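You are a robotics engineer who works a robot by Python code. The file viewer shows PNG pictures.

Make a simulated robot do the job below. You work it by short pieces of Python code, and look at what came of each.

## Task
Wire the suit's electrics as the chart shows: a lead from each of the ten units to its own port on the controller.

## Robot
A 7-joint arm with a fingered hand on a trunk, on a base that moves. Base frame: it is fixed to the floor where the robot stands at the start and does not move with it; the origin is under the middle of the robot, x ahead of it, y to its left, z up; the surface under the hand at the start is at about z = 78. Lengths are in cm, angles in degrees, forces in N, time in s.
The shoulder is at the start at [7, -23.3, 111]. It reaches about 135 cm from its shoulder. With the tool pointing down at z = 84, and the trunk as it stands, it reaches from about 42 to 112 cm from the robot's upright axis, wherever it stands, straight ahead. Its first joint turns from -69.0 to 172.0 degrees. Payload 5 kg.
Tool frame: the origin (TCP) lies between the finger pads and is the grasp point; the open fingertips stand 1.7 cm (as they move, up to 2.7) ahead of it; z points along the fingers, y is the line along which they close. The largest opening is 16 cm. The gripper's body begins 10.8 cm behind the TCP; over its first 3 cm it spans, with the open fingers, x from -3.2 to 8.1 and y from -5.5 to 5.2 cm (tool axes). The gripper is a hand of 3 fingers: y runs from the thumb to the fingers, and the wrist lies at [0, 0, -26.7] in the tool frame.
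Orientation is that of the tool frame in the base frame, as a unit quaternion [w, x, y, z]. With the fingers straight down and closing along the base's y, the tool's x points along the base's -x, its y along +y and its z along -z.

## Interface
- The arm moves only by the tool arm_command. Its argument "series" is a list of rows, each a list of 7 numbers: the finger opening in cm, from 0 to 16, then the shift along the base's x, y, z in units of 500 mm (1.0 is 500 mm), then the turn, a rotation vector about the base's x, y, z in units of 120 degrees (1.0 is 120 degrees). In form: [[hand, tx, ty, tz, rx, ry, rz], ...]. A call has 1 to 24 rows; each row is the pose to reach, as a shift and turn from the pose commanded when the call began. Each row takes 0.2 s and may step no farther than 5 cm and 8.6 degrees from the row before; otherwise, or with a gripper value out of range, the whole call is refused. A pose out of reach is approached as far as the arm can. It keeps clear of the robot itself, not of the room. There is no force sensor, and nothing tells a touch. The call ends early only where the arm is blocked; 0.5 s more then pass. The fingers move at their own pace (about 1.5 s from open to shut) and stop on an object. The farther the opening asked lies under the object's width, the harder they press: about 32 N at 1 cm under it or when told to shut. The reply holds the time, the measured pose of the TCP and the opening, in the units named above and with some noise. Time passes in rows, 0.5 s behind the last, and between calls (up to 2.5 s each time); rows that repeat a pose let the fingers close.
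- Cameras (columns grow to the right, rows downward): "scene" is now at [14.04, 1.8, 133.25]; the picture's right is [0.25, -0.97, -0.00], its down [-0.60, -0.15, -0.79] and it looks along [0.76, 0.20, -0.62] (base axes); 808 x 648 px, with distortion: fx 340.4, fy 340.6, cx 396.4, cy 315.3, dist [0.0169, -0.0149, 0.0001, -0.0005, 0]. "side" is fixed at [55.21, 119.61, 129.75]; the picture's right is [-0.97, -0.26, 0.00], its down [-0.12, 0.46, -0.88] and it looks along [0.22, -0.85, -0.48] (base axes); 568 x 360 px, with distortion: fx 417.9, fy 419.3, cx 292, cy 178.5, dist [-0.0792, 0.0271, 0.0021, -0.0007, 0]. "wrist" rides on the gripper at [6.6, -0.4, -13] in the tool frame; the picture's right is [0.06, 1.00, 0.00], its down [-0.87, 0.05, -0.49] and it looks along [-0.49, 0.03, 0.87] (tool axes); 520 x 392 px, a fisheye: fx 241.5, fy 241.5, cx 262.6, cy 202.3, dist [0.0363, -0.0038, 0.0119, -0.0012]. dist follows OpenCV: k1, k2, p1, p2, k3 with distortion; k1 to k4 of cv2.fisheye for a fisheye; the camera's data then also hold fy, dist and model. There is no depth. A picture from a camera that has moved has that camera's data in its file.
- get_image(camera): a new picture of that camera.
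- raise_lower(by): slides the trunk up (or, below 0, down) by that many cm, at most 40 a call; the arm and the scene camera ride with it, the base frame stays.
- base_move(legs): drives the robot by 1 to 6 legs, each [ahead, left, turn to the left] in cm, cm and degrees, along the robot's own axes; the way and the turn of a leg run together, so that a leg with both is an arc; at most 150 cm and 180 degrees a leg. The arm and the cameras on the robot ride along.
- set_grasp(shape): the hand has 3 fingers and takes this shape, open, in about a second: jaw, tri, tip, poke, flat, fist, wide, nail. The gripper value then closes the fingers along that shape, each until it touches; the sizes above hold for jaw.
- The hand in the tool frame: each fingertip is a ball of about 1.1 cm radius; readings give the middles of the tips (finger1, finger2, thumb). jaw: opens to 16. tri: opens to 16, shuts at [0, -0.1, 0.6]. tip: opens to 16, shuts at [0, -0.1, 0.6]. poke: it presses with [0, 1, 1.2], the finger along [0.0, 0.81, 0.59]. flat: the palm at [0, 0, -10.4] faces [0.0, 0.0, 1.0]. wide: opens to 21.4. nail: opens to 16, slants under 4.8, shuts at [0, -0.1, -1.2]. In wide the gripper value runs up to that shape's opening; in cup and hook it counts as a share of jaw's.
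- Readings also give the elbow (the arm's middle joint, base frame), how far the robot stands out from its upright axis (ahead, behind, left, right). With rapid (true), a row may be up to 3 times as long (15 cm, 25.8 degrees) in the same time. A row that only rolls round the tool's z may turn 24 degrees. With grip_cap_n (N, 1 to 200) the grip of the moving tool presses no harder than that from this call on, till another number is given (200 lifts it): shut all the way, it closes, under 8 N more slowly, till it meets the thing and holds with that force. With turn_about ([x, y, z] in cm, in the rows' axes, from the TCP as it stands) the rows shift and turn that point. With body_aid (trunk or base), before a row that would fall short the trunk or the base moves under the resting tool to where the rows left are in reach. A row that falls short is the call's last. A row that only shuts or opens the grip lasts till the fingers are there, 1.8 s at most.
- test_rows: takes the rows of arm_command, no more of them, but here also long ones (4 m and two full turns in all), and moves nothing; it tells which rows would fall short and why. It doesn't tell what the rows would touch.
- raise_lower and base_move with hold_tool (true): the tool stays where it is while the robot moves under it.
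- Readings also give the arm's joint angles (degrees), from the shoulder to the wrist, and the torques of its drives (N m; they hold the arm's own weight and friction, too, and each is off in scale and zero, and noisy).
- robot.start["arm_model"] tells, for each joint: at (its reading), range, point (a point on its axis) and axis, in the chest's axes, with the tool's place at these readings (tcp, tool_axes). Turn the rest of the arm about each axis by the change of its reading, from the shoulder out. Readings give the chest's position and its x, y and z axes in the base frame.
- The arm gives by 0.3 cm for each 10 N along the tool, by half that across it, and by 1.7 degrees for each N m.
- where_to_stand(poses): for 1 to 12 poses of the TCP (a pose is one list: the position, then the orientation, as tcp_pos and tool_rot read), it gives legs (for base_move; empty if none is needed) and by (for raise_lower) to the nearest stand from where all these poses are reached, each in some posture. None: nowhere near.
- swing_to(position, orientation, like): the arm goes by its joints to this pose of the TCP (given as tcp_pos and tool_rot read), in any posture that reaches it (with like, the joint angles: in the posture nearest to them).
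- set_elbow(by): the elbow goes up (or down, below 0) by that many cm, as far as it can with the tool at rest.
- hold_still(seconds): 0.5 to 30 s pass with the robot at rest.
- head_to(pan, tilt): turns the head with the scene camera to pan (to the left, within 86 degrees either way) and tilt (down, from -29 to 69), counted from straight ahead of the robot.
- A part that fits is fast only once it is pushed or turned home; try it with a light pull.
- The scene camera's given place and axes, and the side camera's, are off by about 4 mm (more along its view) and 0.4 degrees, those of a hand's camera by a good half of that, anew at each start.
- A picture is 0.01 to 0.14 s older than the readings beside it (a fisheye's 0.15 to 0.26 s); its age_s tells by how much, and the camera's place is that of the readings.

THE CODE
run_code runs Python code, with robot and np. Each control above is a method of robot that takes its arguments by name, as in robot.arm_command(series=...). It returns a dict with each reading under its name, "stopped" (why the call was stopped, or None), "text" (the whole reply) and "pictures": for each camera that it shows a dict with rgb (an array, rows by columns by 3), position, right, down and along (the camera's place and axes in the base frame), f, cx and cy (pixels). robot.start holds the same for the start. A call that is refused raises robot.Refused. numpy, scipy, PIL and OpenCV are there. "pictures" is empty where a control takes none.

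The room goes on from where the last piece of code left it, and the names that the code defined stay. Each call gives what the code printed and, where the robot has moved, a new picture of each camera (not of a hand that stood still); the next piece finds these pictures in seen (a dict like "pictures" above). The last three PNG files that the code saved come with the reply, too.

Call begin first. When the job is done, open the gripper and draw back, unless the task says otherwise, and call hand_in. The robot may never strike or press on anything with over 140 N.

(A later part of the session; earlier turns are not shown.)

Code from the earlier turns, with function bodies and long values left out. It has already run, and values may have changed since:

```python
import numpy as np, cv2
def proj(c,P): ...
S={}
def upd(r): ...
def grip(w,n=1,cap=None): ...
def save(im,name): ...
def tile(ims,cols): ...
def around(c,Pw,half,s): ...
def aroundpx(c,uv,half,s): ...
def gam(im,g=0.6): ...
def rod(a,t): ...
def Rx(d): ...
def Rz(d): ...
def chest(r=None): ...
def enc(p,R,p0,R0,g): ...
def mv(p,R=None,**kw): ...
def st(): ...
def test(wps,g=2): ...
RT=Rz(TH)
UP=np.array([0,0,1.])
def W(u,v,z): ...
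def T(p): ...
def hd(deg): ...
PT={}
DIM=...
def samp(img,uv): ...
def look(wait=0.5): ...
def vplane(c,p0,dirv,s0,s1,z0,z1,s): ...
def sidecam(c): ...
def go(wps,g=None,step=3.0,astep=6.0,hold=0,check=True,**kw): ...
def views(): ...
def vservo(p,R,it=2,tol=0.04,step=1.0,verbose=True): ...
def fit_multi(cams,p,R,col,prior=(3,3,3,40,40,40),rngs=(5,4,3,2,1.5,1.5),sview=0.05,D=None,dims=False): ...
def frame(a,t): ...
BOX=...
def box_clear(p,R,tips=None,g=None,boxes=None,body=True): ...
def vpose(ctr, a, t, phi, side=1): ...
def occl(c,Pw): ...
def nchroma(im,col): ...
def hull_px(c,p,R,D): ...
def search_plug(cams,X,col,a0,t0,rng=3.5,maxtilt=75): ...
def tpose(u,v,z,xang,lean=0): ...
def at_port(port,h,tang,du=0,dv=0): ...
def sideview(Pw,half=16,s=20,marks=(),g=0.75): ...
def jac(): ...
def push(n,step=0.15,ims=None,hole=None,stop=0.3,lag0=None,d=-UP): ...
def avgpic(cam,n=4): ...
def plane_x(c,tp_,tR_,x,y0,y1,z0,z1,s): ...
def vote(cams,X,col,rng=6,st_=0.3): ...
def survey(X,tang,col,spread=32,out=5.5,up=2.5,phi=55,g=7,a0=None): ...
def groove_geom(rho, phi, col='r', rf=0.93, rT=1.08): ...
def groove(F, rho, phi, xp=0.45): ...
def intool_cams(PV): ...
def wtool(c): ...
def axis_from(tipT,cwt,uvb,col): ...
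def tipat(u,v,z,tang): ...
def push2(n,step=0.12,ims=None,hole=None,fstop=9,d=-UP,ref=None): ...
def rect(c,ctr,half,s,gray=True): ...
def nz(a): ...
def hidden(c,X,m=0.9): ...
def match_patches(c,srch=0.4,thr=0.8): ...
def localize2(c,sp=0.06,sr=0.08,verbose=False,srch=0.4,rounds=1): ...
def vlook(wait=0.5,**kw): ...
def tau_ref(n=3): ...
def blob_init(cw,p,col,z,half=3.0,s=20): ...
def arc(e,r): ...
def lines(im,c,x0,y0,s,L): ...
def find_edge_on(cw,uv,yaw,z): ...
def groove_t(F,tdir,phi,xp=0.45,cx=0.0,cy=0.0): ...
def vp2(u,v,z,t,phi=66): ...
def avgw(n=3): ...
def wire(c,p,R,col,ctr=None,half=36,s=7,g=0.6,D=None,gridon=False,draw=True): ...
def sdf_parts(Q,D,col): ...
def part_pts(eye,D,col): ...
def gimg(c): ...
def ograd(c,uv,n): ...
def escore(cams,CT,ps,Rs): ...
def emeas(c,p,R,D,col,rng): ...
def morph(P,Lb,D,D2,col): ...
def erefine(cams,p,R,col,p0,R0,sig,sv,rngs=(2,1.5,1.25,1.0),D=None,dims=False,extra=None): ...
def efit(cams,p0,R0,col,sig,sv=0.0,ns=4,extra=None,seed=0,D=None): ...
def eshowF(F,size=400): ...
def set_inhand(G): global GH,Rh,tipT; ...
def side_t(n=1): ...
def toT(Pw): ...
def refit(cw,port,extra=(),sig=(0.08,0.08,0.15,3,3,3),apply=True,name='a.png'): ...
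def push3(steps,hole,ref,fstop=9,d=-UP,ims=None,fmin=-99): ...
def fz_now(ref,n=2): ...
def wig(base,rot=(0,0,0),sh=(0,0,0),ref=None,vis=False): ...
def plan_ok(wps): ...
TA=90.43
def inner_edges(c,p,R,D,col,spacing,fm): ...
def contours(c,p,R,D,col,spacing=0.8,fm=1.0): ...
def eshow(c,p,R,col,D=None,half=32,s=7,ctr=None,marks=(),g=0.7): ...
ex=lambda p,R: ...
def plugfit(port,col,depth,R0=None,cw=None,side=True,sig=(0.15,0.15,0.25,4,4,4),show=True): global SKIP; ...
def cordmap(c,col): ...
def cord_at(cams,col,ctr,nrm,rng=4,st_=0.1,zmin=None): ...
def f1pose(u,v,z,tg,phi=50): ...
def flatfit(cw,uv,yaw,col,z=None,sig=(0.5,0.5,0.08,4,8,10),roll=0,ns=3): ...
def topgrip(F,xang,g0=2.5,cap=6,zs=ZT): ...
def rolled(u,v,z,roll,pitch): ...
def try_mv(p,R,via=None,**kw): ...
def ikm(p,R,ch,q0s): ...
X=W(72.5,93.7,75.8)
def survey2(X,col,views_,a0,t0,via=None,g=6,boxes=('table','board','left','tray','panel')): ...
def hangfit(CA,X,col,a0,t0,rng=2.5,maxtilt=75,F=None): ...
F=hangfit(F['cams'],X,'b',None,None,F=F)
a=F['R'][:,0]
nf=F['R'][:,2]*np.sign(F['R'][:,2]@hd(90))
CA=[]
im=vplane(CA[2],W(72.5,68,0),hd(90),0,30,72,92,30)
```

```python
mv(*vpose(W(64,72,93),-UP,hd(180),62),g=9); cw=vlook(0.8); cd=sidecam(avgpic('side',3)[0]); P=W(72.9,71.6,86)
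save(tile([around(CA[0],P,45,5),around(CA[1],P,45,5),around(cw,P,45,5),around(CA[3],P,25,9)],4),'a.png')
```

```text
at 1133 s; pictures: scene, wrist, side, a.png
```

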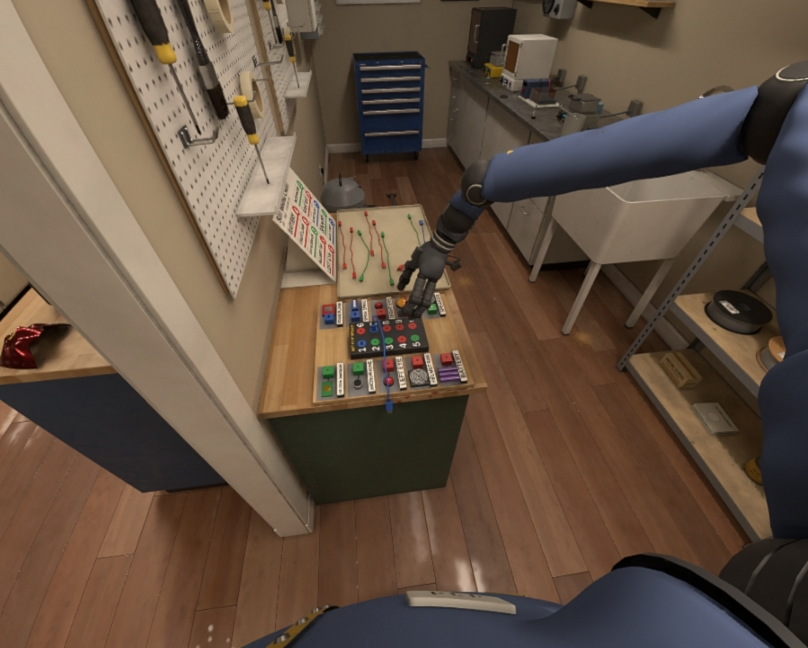

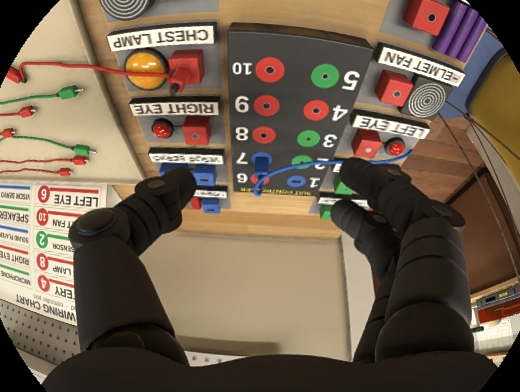

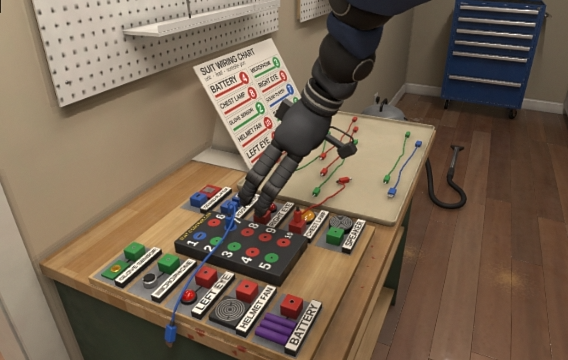

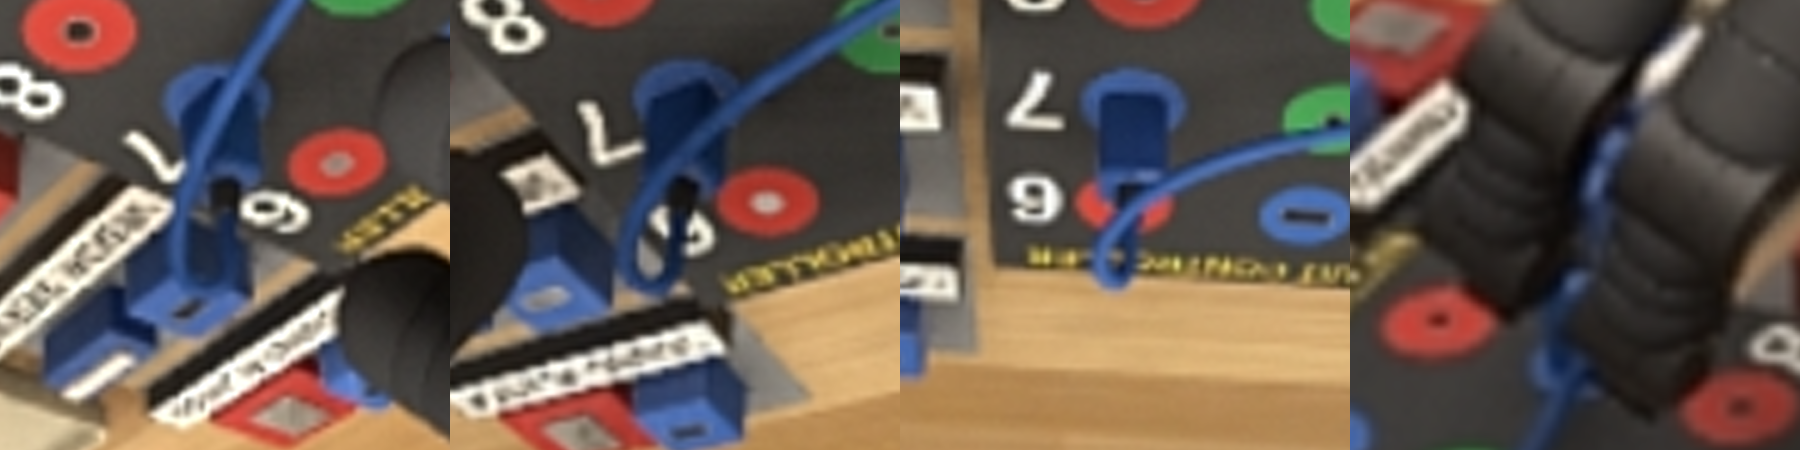

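```python
for ro in (-25,-18):
    td=rod(a,np.radians(ro))@nf
    for phi,xp in [(10,-0.3),(20,-0.3),(20,-0.6),(30,-0.6),(0,0)]:
        p,R=groove_t(F,td,phi,xp=xp,cx=-0.15); q=ikm(p,R,chest(),[S['q'],[95,0,-129,125,-60,-40,120]])
        print(ro,phi,xp,min(box_clear(p,R,g=2.3,boxes=['table','board','left']).values()),T(R[:,2]),None if q is None else q.round())
```

```text
-25 10 -0.3 0.19 [ 0.1  -0.81 -0.57] [  3.  28. -62. 127.  63. -55. -91.]
-25 20 -0.3 -0.0 [ 0.1  -0.7  -0.71] [  62.   35. -105.  128.  -57.  -81.   68.]
-25 20 -0.6 0.12 [ 0.1  -0.7  -0.71] [  63.   35. -107.  128.  -55.  -81.   68.]
-25 30 -0.6 -0.04 [ 0.09 -0.57 -0.82] [  73.   30. -111.  127.  -72.  -65.   90.]
-25 0 0 0.34 [ 0.1  -0.9  -0.42] [ -1.  28. -62. 124.  60. -40. -88.]
-18 10 -0.3 -0.05 [-0.02 -0.82 -0.58] [  68.   29. -122.  127.  -24.  -97.   52.]
-18 20 -0.3 -0.24 [-0.02 -0.7  -0.71] [ 36.  37. -76. 128. -44. -91.  35.]
-18 20 -0.6 -0.11 [-0.02 -0.7  -0.71] [ 37.  37. -78. 127. -44. -91.  35.]
-18 30 -0.6 -0.28 [-0.01 -0.57 -0.82] [  85.   14. -127.  126.  -79.  -57.  120.]
-18 0 0 0.08 [-0.02 -0.9  -0.43] [  -9.   17.  -52.  123.   62.  -35. -102.]
at 1133 s; pictures: none, as the robot has not moved
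```

```python
def sweep(cams,u0,u1,z0,z1,vs,s=12):
    U,Z=np.meshgrid(np.arange(u0,u1,1/s),np.arange(z0,z1,1/s)); out=[]
    for v in vs:
        Pw=np.stack([U.ravel(),np.full(U.size,v),Z.ravel()],1)@RT.T; I=[];ok=np.ones(U.size,bool)
        for c in cams:
            x=samp(c['rgb'][...,1].astype(np.float32),proj(c,Pw)).reshape(U.shape); x=np.log(x+5); I.append((x-cv2.GaussianBlur(x,(0,0),6)).ravel()); ok&=~occl(c,Pw)
        C=np.corrcoef([i[ok] for i in I]); out.append((C.sum()-len(I))/len(I)/(len(I)-1))
    return np.array(out)
vs=np.arange(91,93.01,0.1); Cs=F['cams'][1:]
for nm,z0,z1 in [('slab',75.0,77.8),('board',78.2,79.8)]:
    o=sweep(Cs,63,69.3,z0,z1,vs); print(nm,vs[o.argmax()],o.round(2))
save(tile([vplane(c,W(60,92,0),hd(0),0,20,73,82,40) for c in F['cams']],2),'a.png')
```

```text
slab 92.39999999999992 [0.09 0.07 0.04 0.02 0.03 0.07 0.14 0.21 0.23 0.27 0.35 0.44 0.52 0.55 0.57 0.57 0.56 0.55 0.53 0.51 0.49]
board 91.89999999999995 [0.24 0.16 0.1  0.08 0.1  0.15 0.21 0.3  0.35 0.36 0.35 0.32 0.31 0.31 0.33 0.33 0.32 0.32 0.32 0.32 0.33]
at 1133 s; pictures: a.png
```

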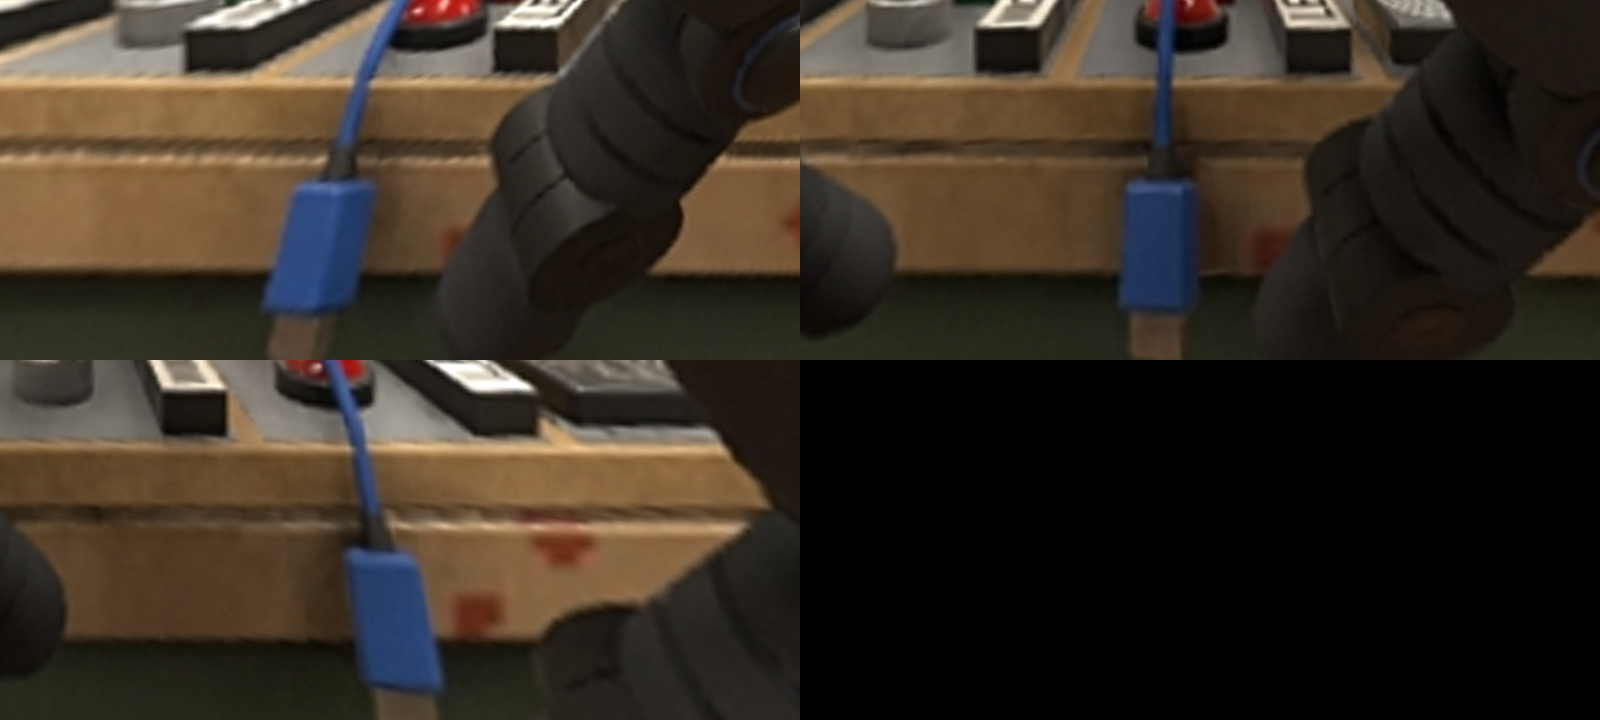

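```python
BOX['table']=(44.2,106,-9,92.45,75.1,78.0); BOX['board']=(48.2,90.3,56.2,91.9,78,79.55); BOX['left']=(49.8,89,81.2,91.0,79,81.3); BOX['panel']=(49,100,86,89.5,0,76); BOX['jamb']=(103,120,88,101,0,250)
res=[]
for ro in range(-70,-10,5):
    td=rod(a,np.radians(ro))@nf
    for phi in (35,40,45,50,55,60,68):
        for xp in (0.0,0.25,0.45):
            p,R=groove_t(F,td,phi,xp=xp,cy=0.25)
            tips=[[1.5,1.75,.6],[-1.5,1.75,.6],[0,-1.95,.45]]
            res.append((min(box_clear(p,R,tips=tips,boxes=['table','board','left'],body=False).values()),ro,phi,xp))
for phi in (35,40,45,50,55,60,68): print([max(r for r in res if r[2]==phi and r[3]==xp) for xp in (0.0,0.25,0.45)])
```

```text
[(-0.61, -40, 35, 0.0), (-0.72, -40, 35, 0.25), (-0.8, -40, 35, 0.45)]
[(-0.66, -40, 40, 0.0), (-0.76, -40, 40, 0.25), (-0.81, -40, 40, 0.45)]
[(-0.7, -40, 45, 0.0), (-0.8, -40, 45, 0.25), (-0.89, -40, 45, 0.45)]
[(-0.73, -40, 50, 0.0), (-0.83, -40, 50, 0.25), (-0.92, -40, 50, 0.45)]
[(-0.75, -40, 55, 0.0), (-0.85, -40, 55, 0.25), (-0.94, -40, 55, 0.45)]
[(-0.8, -40, 60, 0.0), (-0.88, -40, 60, 0.25), (-0.95, -40, 60, 0.45)]
[(-0.89, -35, 68, 0.0), (-1.0, -35, 68, 0.25), (-1.07, -40, 68, 0.45)]
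at 1133 s; pictures: none, as the robot has not moved
```

```python
def seated(port,col,depth=None,roll=0.43):
    D=DIM[col]; depth=D['tip'] if depth is None else depth
    return dict(p=W(*PT[port])+UP*(D['L']/2+D['tip']-depth),R=frame(-UP,hd(roll)),col=col)
Fs=seated('p7','b')
p,R=groove_t(Fs,hd(90.4),60,xp=0.68,cy=0.1)
wps=[tpose(68,76,97,130),(p+UP*8+hd(90)*1,R),(p+UP*3,R)]; print(test(wps+[(p,R)],2.6)[:150],box_clear(p,R,g=1.2,boxes=['ctl']))
go(wps,g=3.2); cw=vlook(); ims=[aroundpx(cw,(270,170),60,3.5)]
cw=vservo(p,R,it=2); ims.append(aroundpx(cw,(270,185),42,5)); st()
Fp=plugfit('p7','b',0.97,cw=cw); save(tile(ims+eshowF(Fp,420),4),'a.png')
```

```text
every row is in reach
fingertips at the last pose, as now bent (base frame): [[89.3, 59.1, 83.7], [88.9, 56.6, 85.2], [78.0, 59.7, 84.5]] {'ctl': 0.13}
  vservo [-0.07 -0.23 -0.12] [-0.02  0.32 -0.02] 38
  vservo [ 0.02 -0.02 -0.14] [-0.13  0.39 -0.1 ] 41
  vservo [-0.03  0.   -0.1 ] [-0.16  0.58 -0.17] 44
t 1142.2 p [83.57 58.91 85.04] err [0.01 0.2  0.37] [ 0.12 -0.48  0.15] q [  97.3   20.9 -122.   106.8  -55.7  -31.4   82.1] g 3.33
  depth 0.98 axis [ 0.02  0.03 -1.  ] n [1.   0.05 0.02] [151, 52] sdz 0.03
at 1142 s; pictures: scene, wrist, side, a.png
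```

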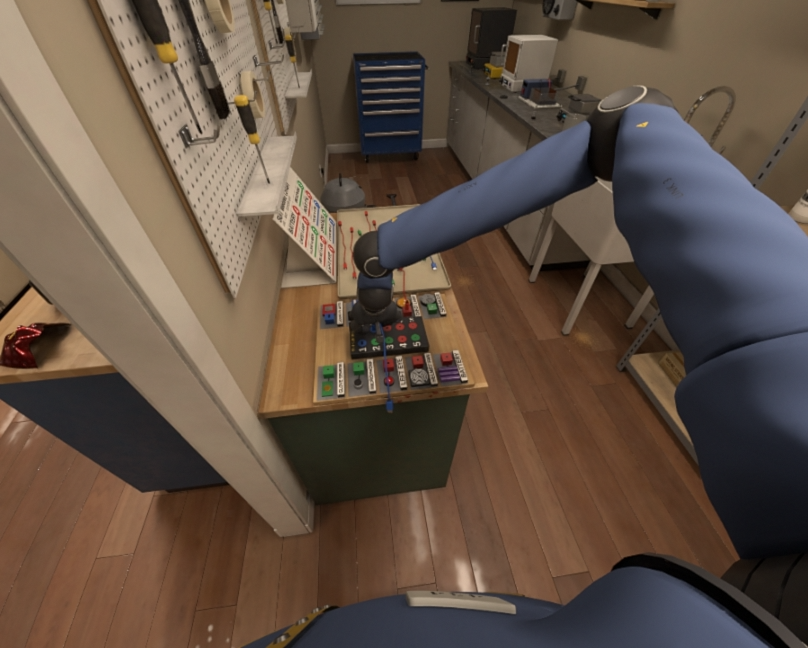

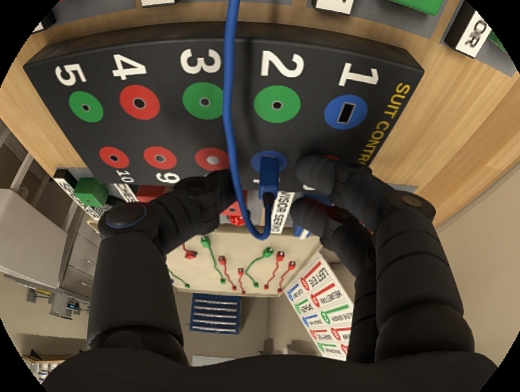

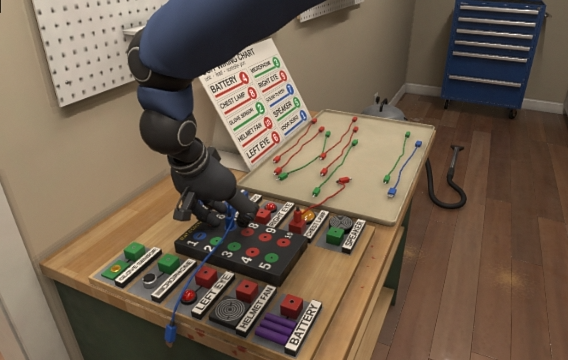

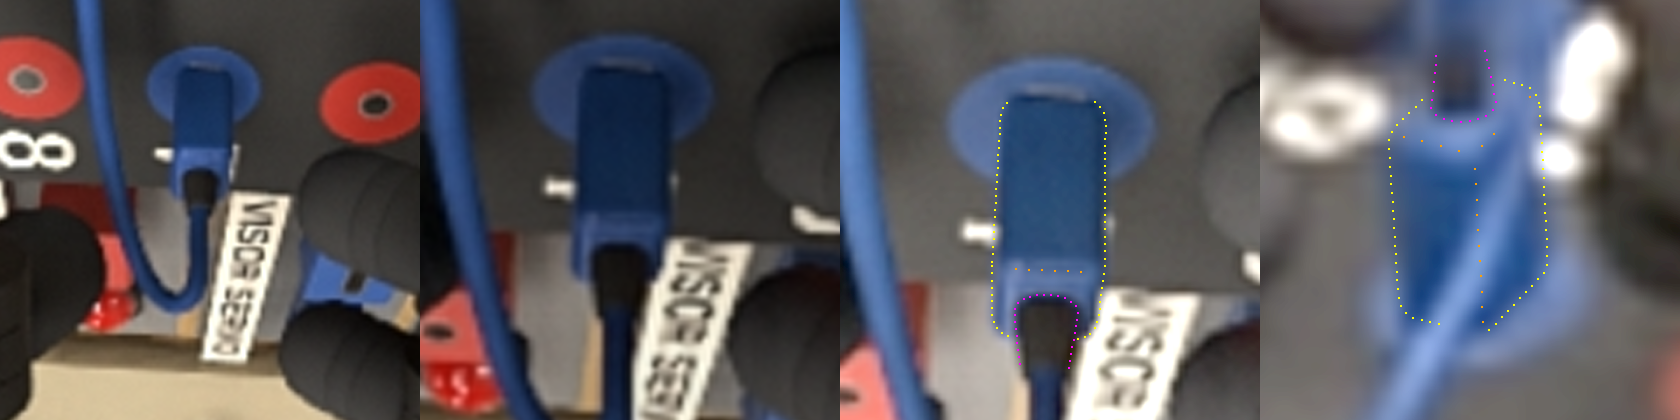

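```python
S['off']=S['off']*[1,1,0]+UP*0.0; mv(S['cp']+UP*0.8)
p,R=groove_t(Fs,hd(90.4),63,xp=0.78,cy=0.08)
cw=vservo(p,R,it=2); ims=[]
for g in (2.0,1.4,0.9,0.3):
    grip(g,1,cap=8); cw=look(); print(g,S['tips'][:,1])
grip(0.3,1,cap=16); cw=vlook(); print(S['tips']); ims.append(aroundpx(cw,(271,180),40,4.5))
hole=W(*PT['p7']); tipT=toT(hole-UP*0.97); ref=tau_ref()
o=push3([0.15]*7,hole,ref,fstop=99,d=UP,fmin=-17,ims=ims); save(gam(tile(ims,4),0.6),'a.png')
```

```text
vservo [-0.05  0.06 -0.04] [-0.09  0.12 -0.12] 47
  vservo [ 0.03  0.06 -0.01] [-0.09  0.16 -0.09] 47
  vservo [-0.   -0.03  0.04] [-0.1   0.13 -0.1 ] 46
2.0 [ 2.05  2.08 -2.21]
1.4 [ 1.75  1.79 -1.94]
0.9 [ 1.53  1.4  -1.4 ]
0.3 [ 1.53  1.4  -1.4 ]
[[ 1.56  1.38  0.56]
 [-1.5   1.31  0.52]
 [ 0.06 -1.29  0.38]]
  tip-hole [-0.02 -0.02 -0.94] lag [ 0.02 -0.02 -0.14] Fz -3.2 [ 1.38  1.31 -1.29] 40
  tip-hole [-0.06 -0.04 -0.88] lag [-0.02 -0.04 -0.23] Fz -7.3 [ 1.38  1.31 -1.29] 42
  tip-hole [-0.04 -0.09 -0.74] lag [-0.   -0.09 -0.24] Fz -8.6 [ 1.38  1.31 -1.29] 42
  tip-hole [-0.03 -0.09 -0.54] lag [ 0.01 -0.1  -0.19] Fz -8.9 [ 1.38  1.31 -1.29] 42
  tip-hole [-0.01 -0.08 -0.17] lag [ 0.02 -0.07  0.02] Fz 0.0 [ 1.38  0.76 -1.14] 45
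  tip-hole [-0.08 -0.02 -0.11] lag [-0.04 -0.02 -0.06] Fz -4.2 [ 1.38  0.76 -1.1 ] 44
  tip-hole [-0.08 -0.01 -0.02] lag [-0.03 -0.02 -0.12] Fz -7.7 [ 1.38  0.81 -1.  ] 43
at 1162 s; pictures: scene, wrist, side, a.png
```

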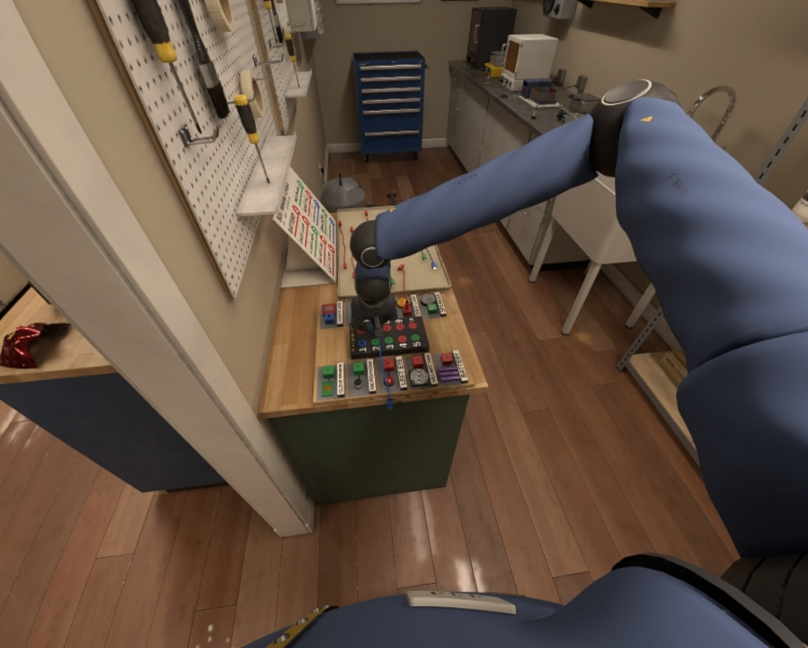

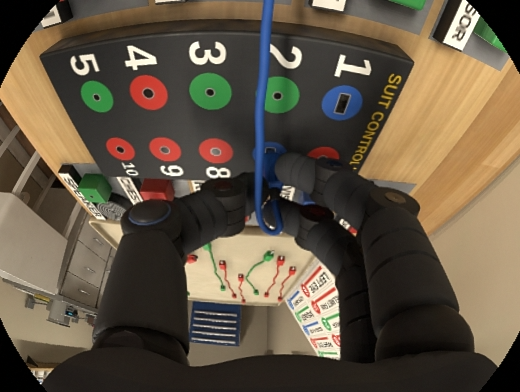

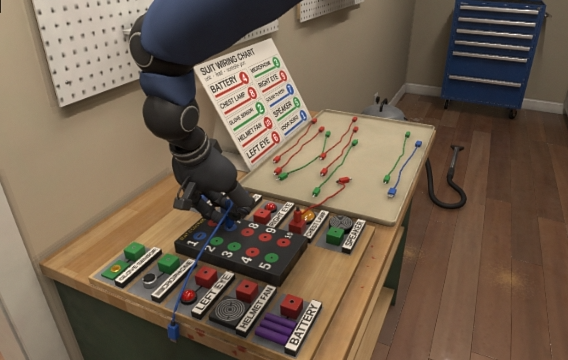

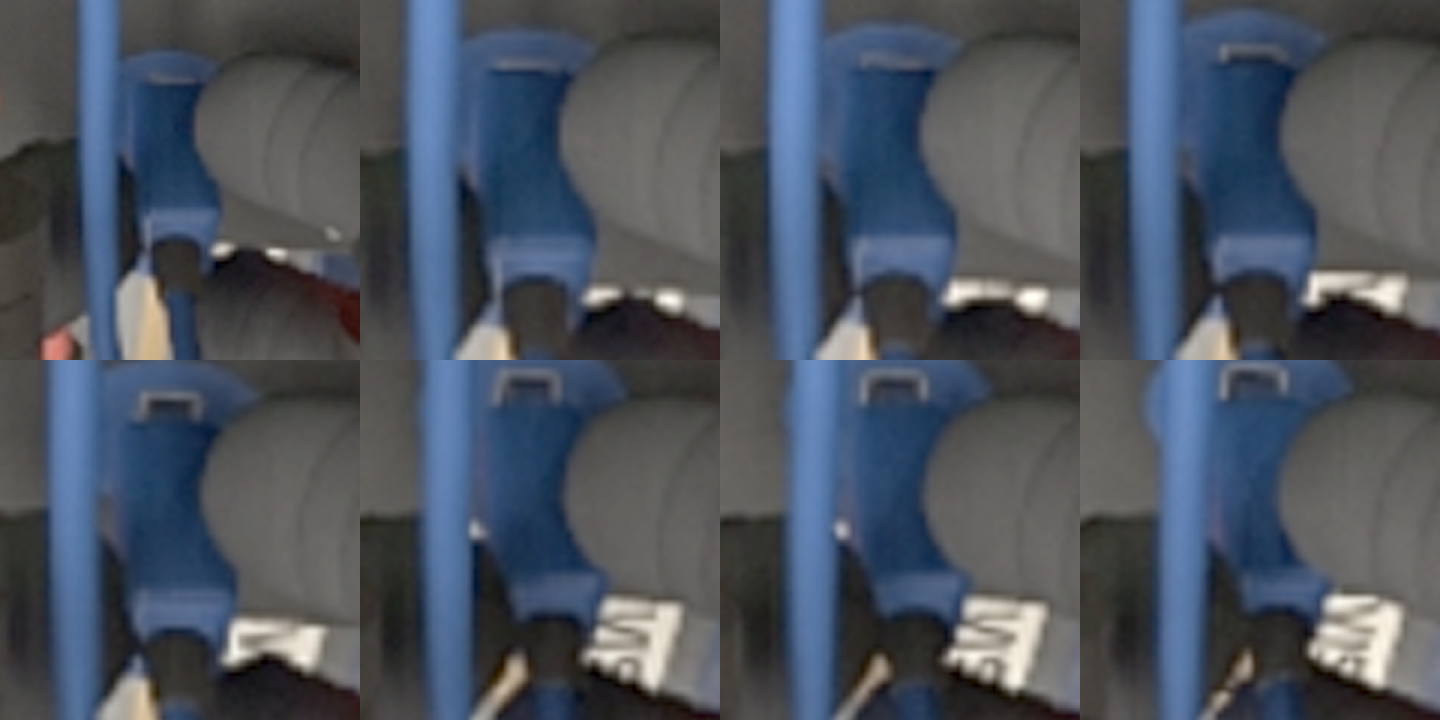

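```python
mv(S['cp']-UP*0.25); grip(1.2,2,cap=6); grip(2.2,2); cw=vlook()
Fp=plugfit('p7','b',0.45,cw=cw); ims=eshowF(Fp,360)
p,R=groove_t(Fp,hd(90.4),62,xp=0.42,cy=0.08); print(box_clear(p,R,g=1.2,boxes=['ctl']))
if box_clear(p,R,g=1.2,boxes=['ctl'])['ctl']>0.3:
    cw=vservo(p,R,it=2)
    for g in (1.4,0.9,0.3): grip(g,1,cap=8)
    grip(0.3,1,cap=11); cw=vlook(); print(S['tips']); ims.append(gam(aroundpx(cw,(271,180),40,4.5),0.6))
save(tile(ims,3),'a.png')
```

```text
depth 0.59 axis [-0.05  0.08 -1.  ] n [ 1.    0.05 -0.05] [167, 47] sdz 0.04
{'ctl': 0.31}
  vservo [ 0.01 -0.01 -0.06] [-0.1   0.39 -0.22] 43
  vservo [-0.06  0.01 -0.03] [-0.1   0.38 -0.23] 45
  vservo [0.02 0.04 0.05] [-0.04  0.5  -0.18] 42
[[ 1.59  1.45  0.58]
 [-1.51  1.35  0.66]
 [ 0.04 -1.39  0.44]]
at 1171 s; pictures: scene, wrist, side, a.png
```

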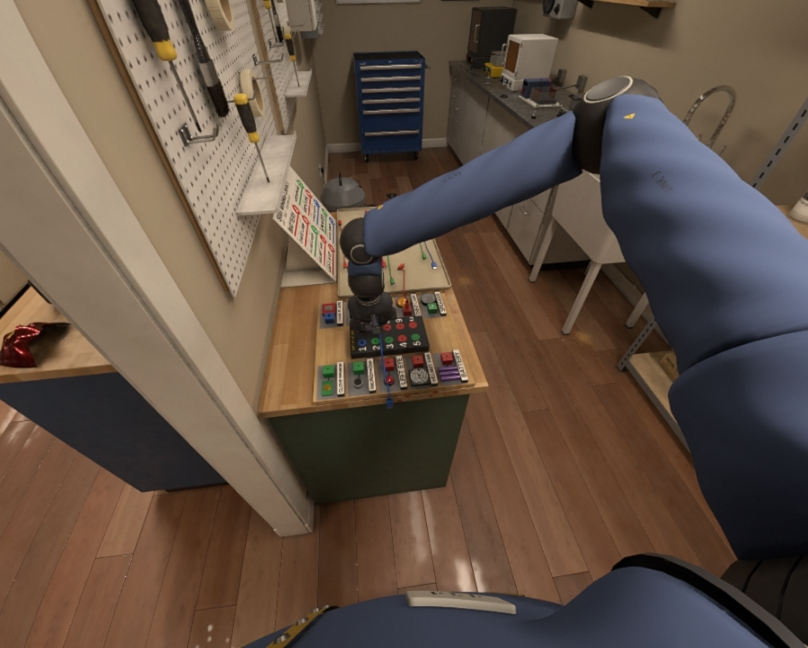

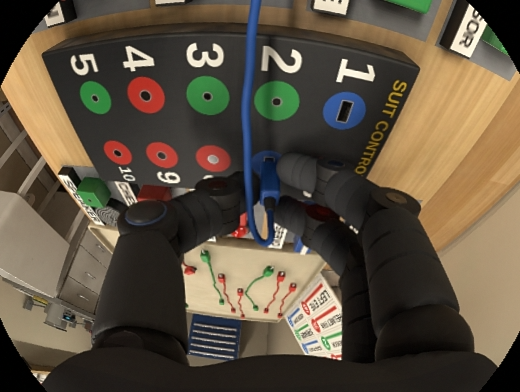

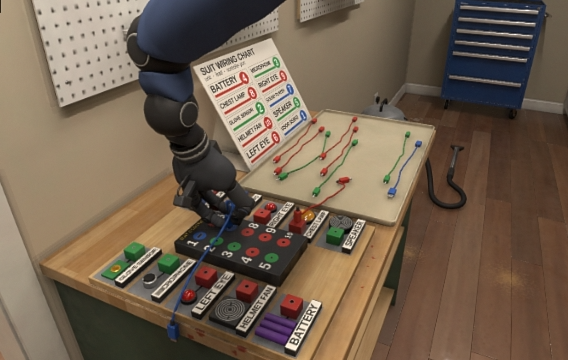

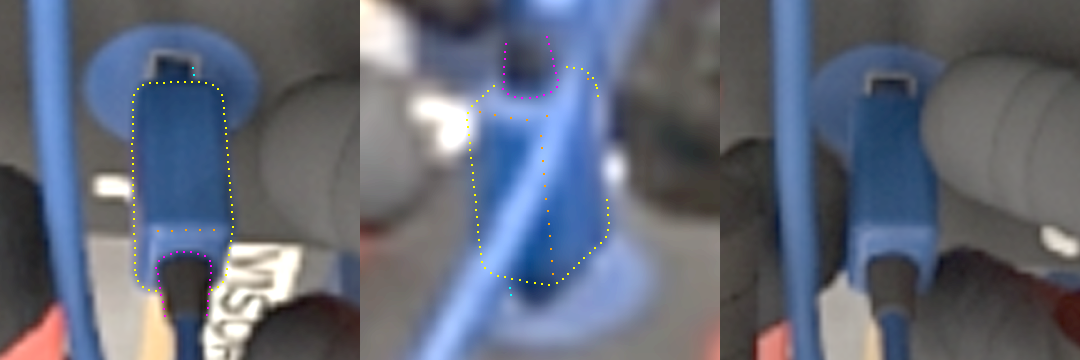

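```python
Fp=plugfit('p7','b',0.59,cw=cw)
set_inhand(dict(p=toT(Fp['p']),R=S['vR'].T@Fp['R'],col='b'))
S['off']=S['cp']-S['vp']; p,R=at_port('p7',-Fp['depth'],TA); mv(p+S['off'],R,astep=2); ref=tau_ref(2)
o=push3([0.2]*5,hole,ref,fstop=99,d=UP,fmin=-12)
if o[-1][2]>-3:
    mv(S['cp']+UP*3); cw=vlook(); G=refit(cw,'p7',sig=(0.06,0.1,0.1,4,3,3))
```

```text
depth 0.55 axis [-0.07  0.04 -1.  ] n [ 1.    0.04 -0.06] [109, 14] sdz 0.04
 tipT [1.16 0.06 2.76] axis [ 0.43 -0.02  0.9 ] t [ 0.9  -0.03 -0.43]
  tip-hole [ 0.06  0.03 -0.38] lag [ 0.04  0.02 -0.04] Fz -2.6 [ 1.41  1.17 -1.39] 40
  tip-hole [ 0.07 -0.02 -0.29] lag [ 0.06 -0.03 -0.14] Fz -4.6 [ 1.54  1.17 -1.33] 37
  tip-hole [ 0.1  -0.03  0.13] lag [ 0.09 -0.04  0.07] Fz 3.0 [ 1.54  0.83 -1.21] 42
  tip-hole [ 0.04 -0.03  0.33] lag [ 0.02 -0.04  0.08] Fz 3.3 [ 1.54  0.83 -1.21] 43
  tip-hole [ 0.05 -0.05  0.47] lag [ 0.04 -0.05  0.02] Fz 3.6 [ 1.54  0.83 -1.21] 45
 fit [ 0.21 -0.06  0.74] [ 0.46 -0.04  0.89] [69, 41] rms 0.26 [0.03 0.01 0.06 1.61 0.37 0.75] [(np.float64(103.6), 0.0, 0.0), (np.float64(103.4), 0.0, 0.2)] dv [-0.   -0.01  0.  ]
 tipT [ 1.23 -0.16  2.71] axis [ 0.46 -0.04  0.89] t [ 0.89 -0.05 -0.46]
at 1180 s; pictures: scene, wrist, side, a.png
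```

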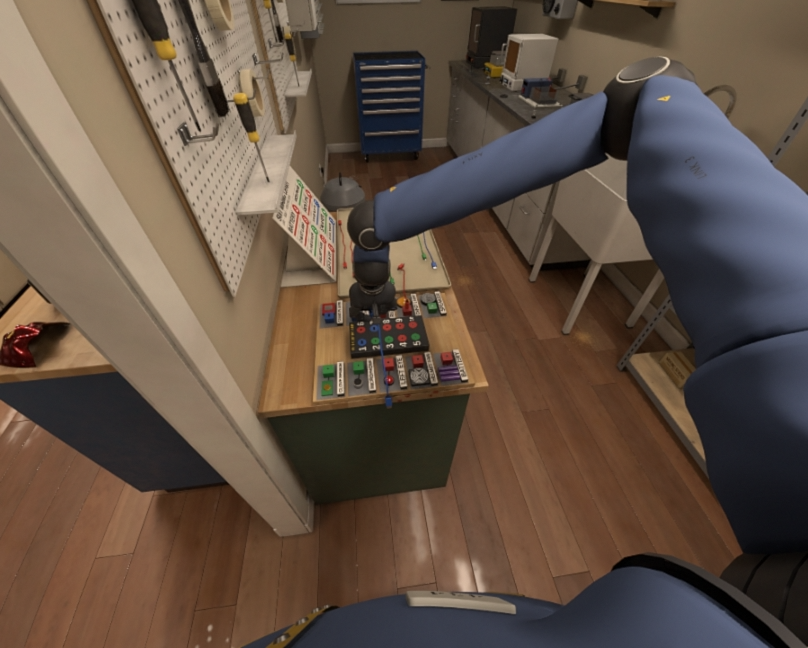

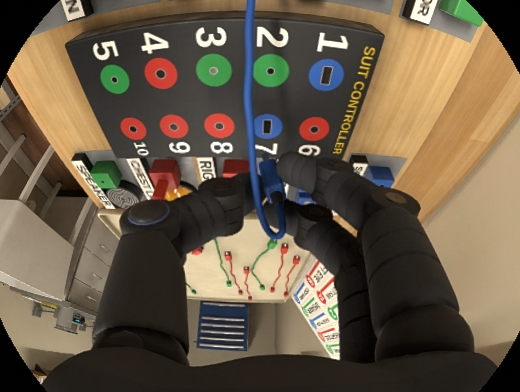

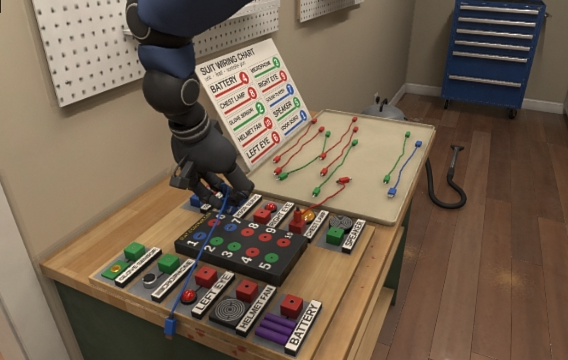

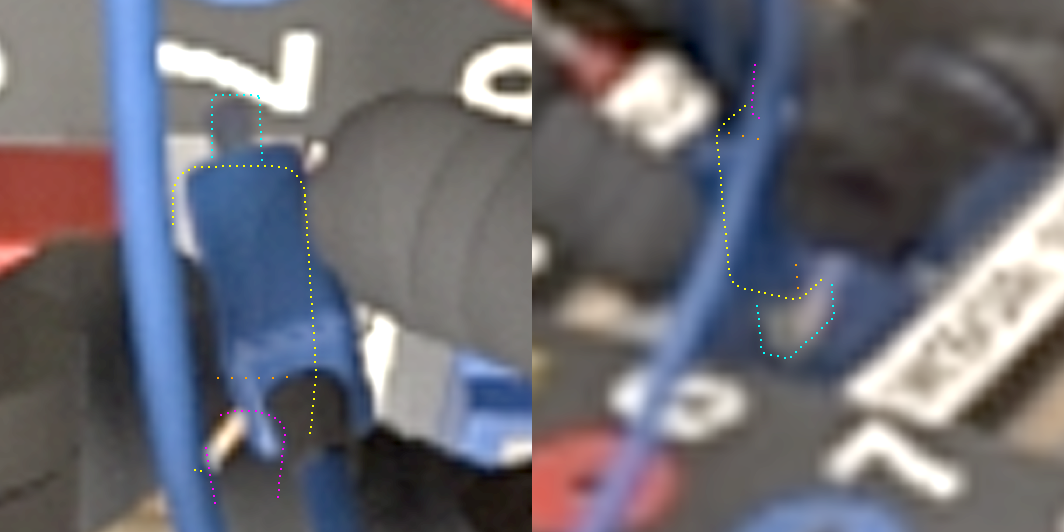

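```python
mv(S['cp']+hd(0)*3.8+hd(90)*4.8-UP*0.5); cw=vlook(); c3=avgw(2); print(S['tips'])
def regrab_fit(cams,p0,R0,col,sig=(0.15,0.25,0.25,14,12,8),ns=10,sv=0.0):
    G=efit(cams,p0,R0,col,sig,ns=ns,sv=sv); print(' in hand',G['p'],'a',G['R'][:,0],'w',G['R'][:,1],G['n'],'rms %.2f'%G['rms'],G['alt'][:5]); return G
G=regrab_fit([wtool(c3),side_t(2)],np.array([0.15,0.25,1.0]),frame(np.array([0.35,-0.2,0.92]),np.array([0.2,1.,0])),'b',sv=[0,0.04]); save(tile(eshowF(G,480),2),'a.png')
```

```text
[[ 1.55  1.54  0.59]
 [-1.41  0.83  0.49]
 [ 0.   -1.21  0.29]]
 in hand [0.37 0.28 0.93] a [ 0.34 -0.17  0.93] w [ 0.89 -0.27 -0.37] [111, 42] rms 0.22 [(np.float64(113.4), 0.0, 0.0), (np.float64(113.3), 0.0, 0.1), (np.float64(113.3), 0.0, 0.1), (np.float64(113.2), 0.0, 0.0), (np.float64(113.2), 0.0, 0.0)]
at 1183 s; pictures: scene, wrist, side, a.png
```

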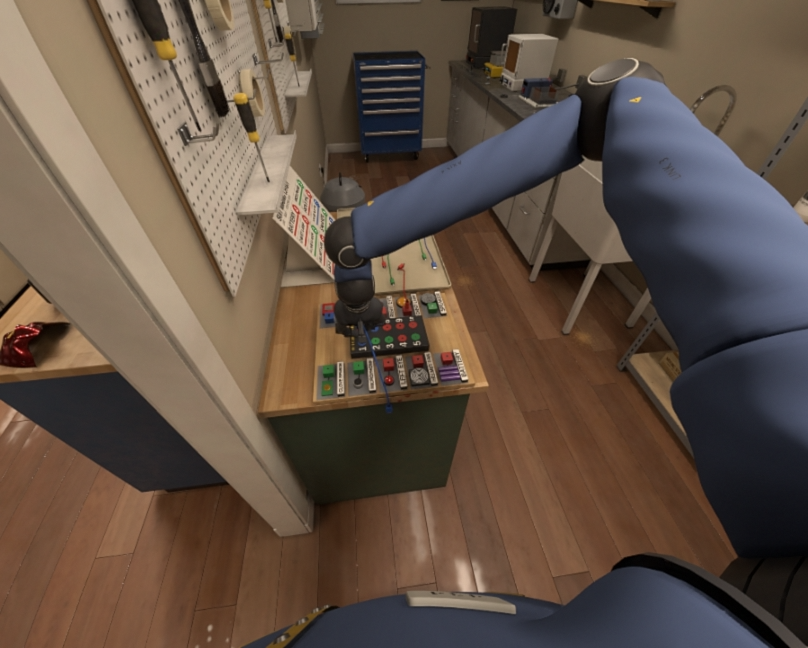

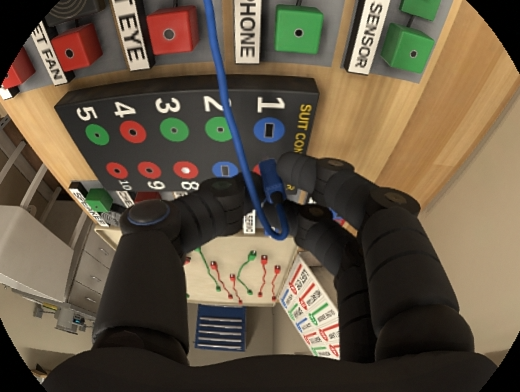

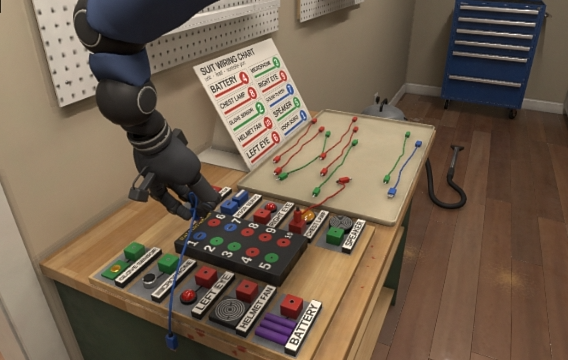

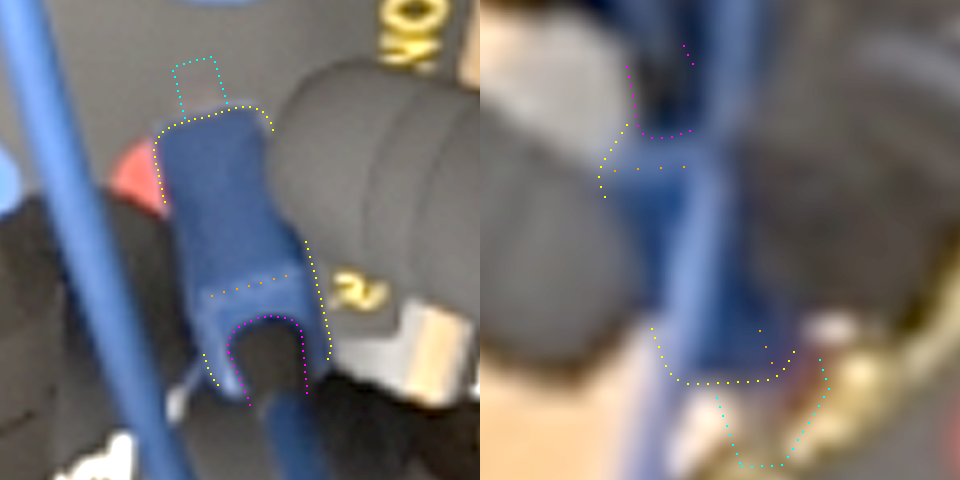

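```python
set_inhand(G)
wps=[tipat(76.5,82,92,TA),tipat(76.4,92,94,TA),tipat(76.4,94,93,TA),tipat(76.4,86,93,TA),tipat(76.6,80,89,TA),at_port('p1',2,TA)]
tx=test(wps); print(tx[:200])
if not tx.startswith('every'):
    R0=S['cR']; wps=[(p_,R0) for p_,_ in wps[:-1]]+wps[-1:]; print(test(wps)[:200])
go(wps,step=1.2,astep=4); hole=W(*PT['p1'])
cw=vservo(*at_port('p1',0.8,TA),it=1); G=refit(cw,'p1',sig=(0.08,0.1,0.12,4,3,3)); print(S['tips'][:,1])
cw,cs,cd=views(); X,s=vote([cs,cd],W(76.4,93.5,73),'b',rng=5); print(T(X),s)
```

```text
tipT [ 1.12 -0.1   2.99] axis [ 0.34 -0.17  0.93] t [ 0.89 -0.27 -0.37]
every row is in reach
fingertips at the last pose, as now bent (base frame): [[89.9, 63.3, 86.9], [87.9, 61.2, 87.9], [86.8, 63.4, 87.2]]
  vservo [ 0.    0.01 -0.07] [ 0.08  0.43 -0.1 ] 38
  vservo [-0.02  0.01 -0.03] [ 0.08  0.42 -0.11] 38
 fit [0.36 0.28 0.95] [ 0.27 -0.18  0.94] [129, 29] rms 0.23 [0.03 0.01 0.06 0.88 0.34 0.57] [(np.float64(123.6), 0.0, 0.0), (np.float64(118.9), 0.02, 1.6)] dv [-0.03  0.01 -0.01]
 tipT [ 0.96 -0.13  3.05] axis [ 0.27 -0.18  0.94] t [ 0.91 -0.28 -0.32]
[ 1.54  0.89 -1.25]
[75.3  93.42 73.1 ] -0.13442042842507362
at 1196 s; pictures: scene, wrist, side, a.png
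```

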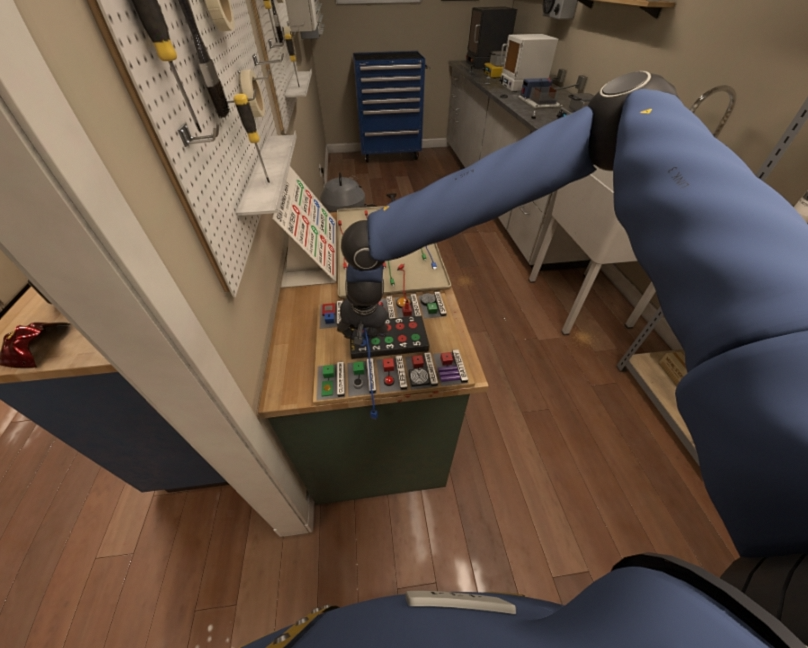

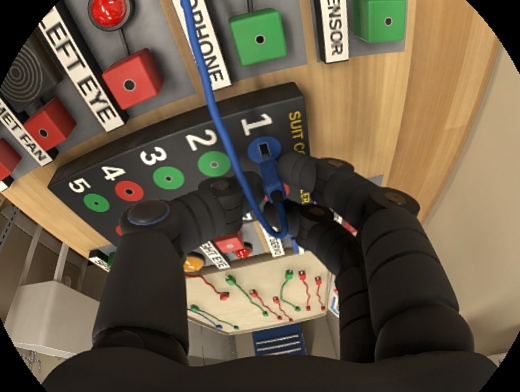

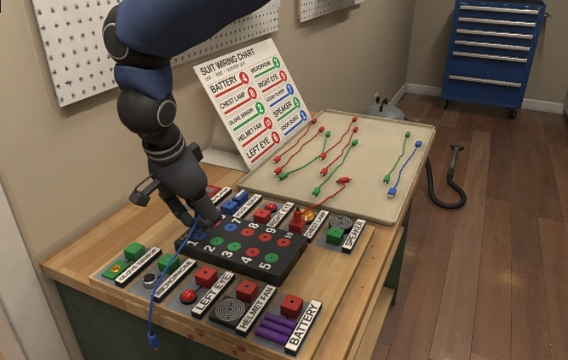

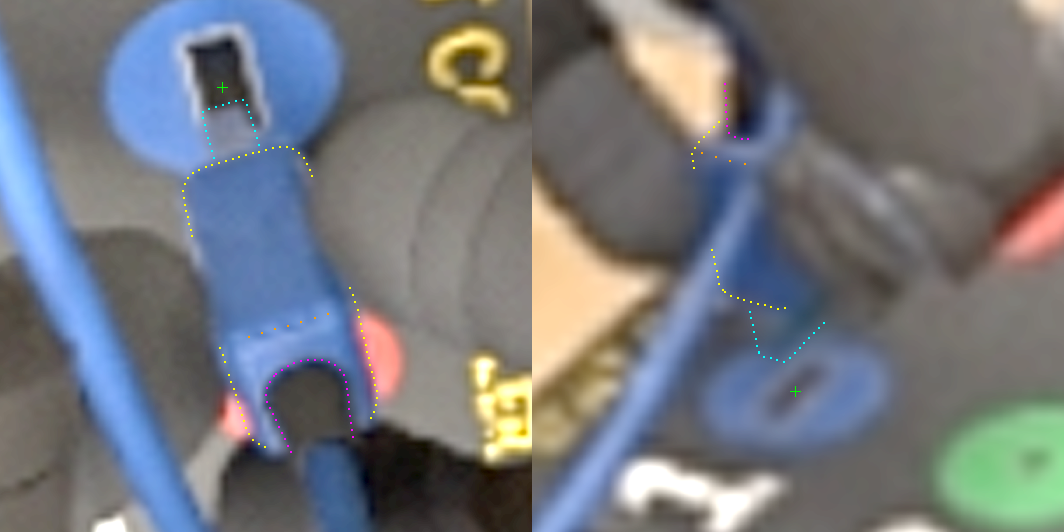

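```python
src=r'''
def dither(amp=0.09,rot=2.0,n=1):
    p0,R0=S['cp'].copy(),S['cR'].copy(); piv=p0+R0@tipT; rows=[]
    for k in range(n):
        for du,dv,ro in [(1,0,1),(0,1,-1),(-1,0,1),(0,-1,-1),(0.5,0,-0.5),(-0.5,0,0.5)]:
            Q=Rz(ro*rot); rows+=[(piv+Q@(p0-piv)+RT@np.array([du,dv,0])*amp,Q@R0)]*2
    rows.append((p0,R0)); upd(robot.arm_command(series=[enc(p,R,p0,R0,S['g']) for p,R in rows[-24:]]))
def insert(port,depth,fmax=12,fd=5,nmax=14,ims=None,ref=None,step=0.17,rot=2.0,keep=0.7):
    hole=W(*PT[port]); ref=tau_ref(2) if ref is None else ref; S['ref']=ref; log=[]; lat=np.zeros(3); last=None
    for k in range(nmax):
        J=jac(); mv(S['cp']-UP*step+lat)
        if last is not None and last[1]>fd: dither(rot=rot)
        taus=[S['r']['joint torques']]; cw=vlook(); taus.append(S['r']['joint torques']); fz=float(-(J[2]@(np.mean(taus,0)-ref))/(J[2]@J[2]))
        e=S['vp']+S['vR']@tipT-hole; lat=-keep*e*[1,1,0]*(np.abs(e[:2]).max()>0.03); S['cw']=cw; last=(-e[2],fz); log.append(last)
        print('  d %.2f F %.1f'%last,T(e)[:2],S['tips'][:,1])
        if ims is not None: ims.append(gam(aroundpx(cw,(271,178),32,4.5),0.6))
        if -e[2]>=depth or fz>fmax: break
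    return log
def unload(fz): mv(S['cp']+UP*max(0,fz*0.05))
'''
open('lib17.py','w').write(src); exec(src)
cw=vservo(*at_port('p1',0.2,TA),it=2,tol=0.03); ims=[]
log=insert('p1',0.62,fmax=10,ims=ims); save(tile(ims[-10:],5),'a.png')
```

```text
vservo [-0.08 -0.03  0.  ] [-0.07  0.39 -0.19] 37
  vservo [0.02 0.06 0.04] [-0.06  0.42 -0.19] 36
  vservo [-0.02 -0.03 -0.02] [-0.07  0.41 -0.2 ] 38
  d -0.09 F -0.5 [0.07 0.03] [ 1.54  0.89 -1.25]
  d 0.08 F -0.8 [0.03 0.11] [ 1.54  0.89 -1.25]
  d 0.18 F 0.2 [0.04 0.02] [ 1.54  0.89 -1.25]
  d 0.41 F 0.9 [-0.01 -0.04] [ 1.54  0.6  -1.09]
  d 0.45 F 2.3 [ 0.03 -0.01] [ 1.54  0.6  -0.98]
  d 0.52 F 4.8 [-0.05 -0.01] [ 1.51  0.6  -0.98]
  d 0.56 F 6.8 [-0.02 -0.  ] [ 1.51  0.6  -0.98]
  d 1.00 F 2.9 [-0.04 -0.01] [ 1.37  0.55 -0.9 ]
at 1212 s; pictures: scene, wrist, side, a.png
```

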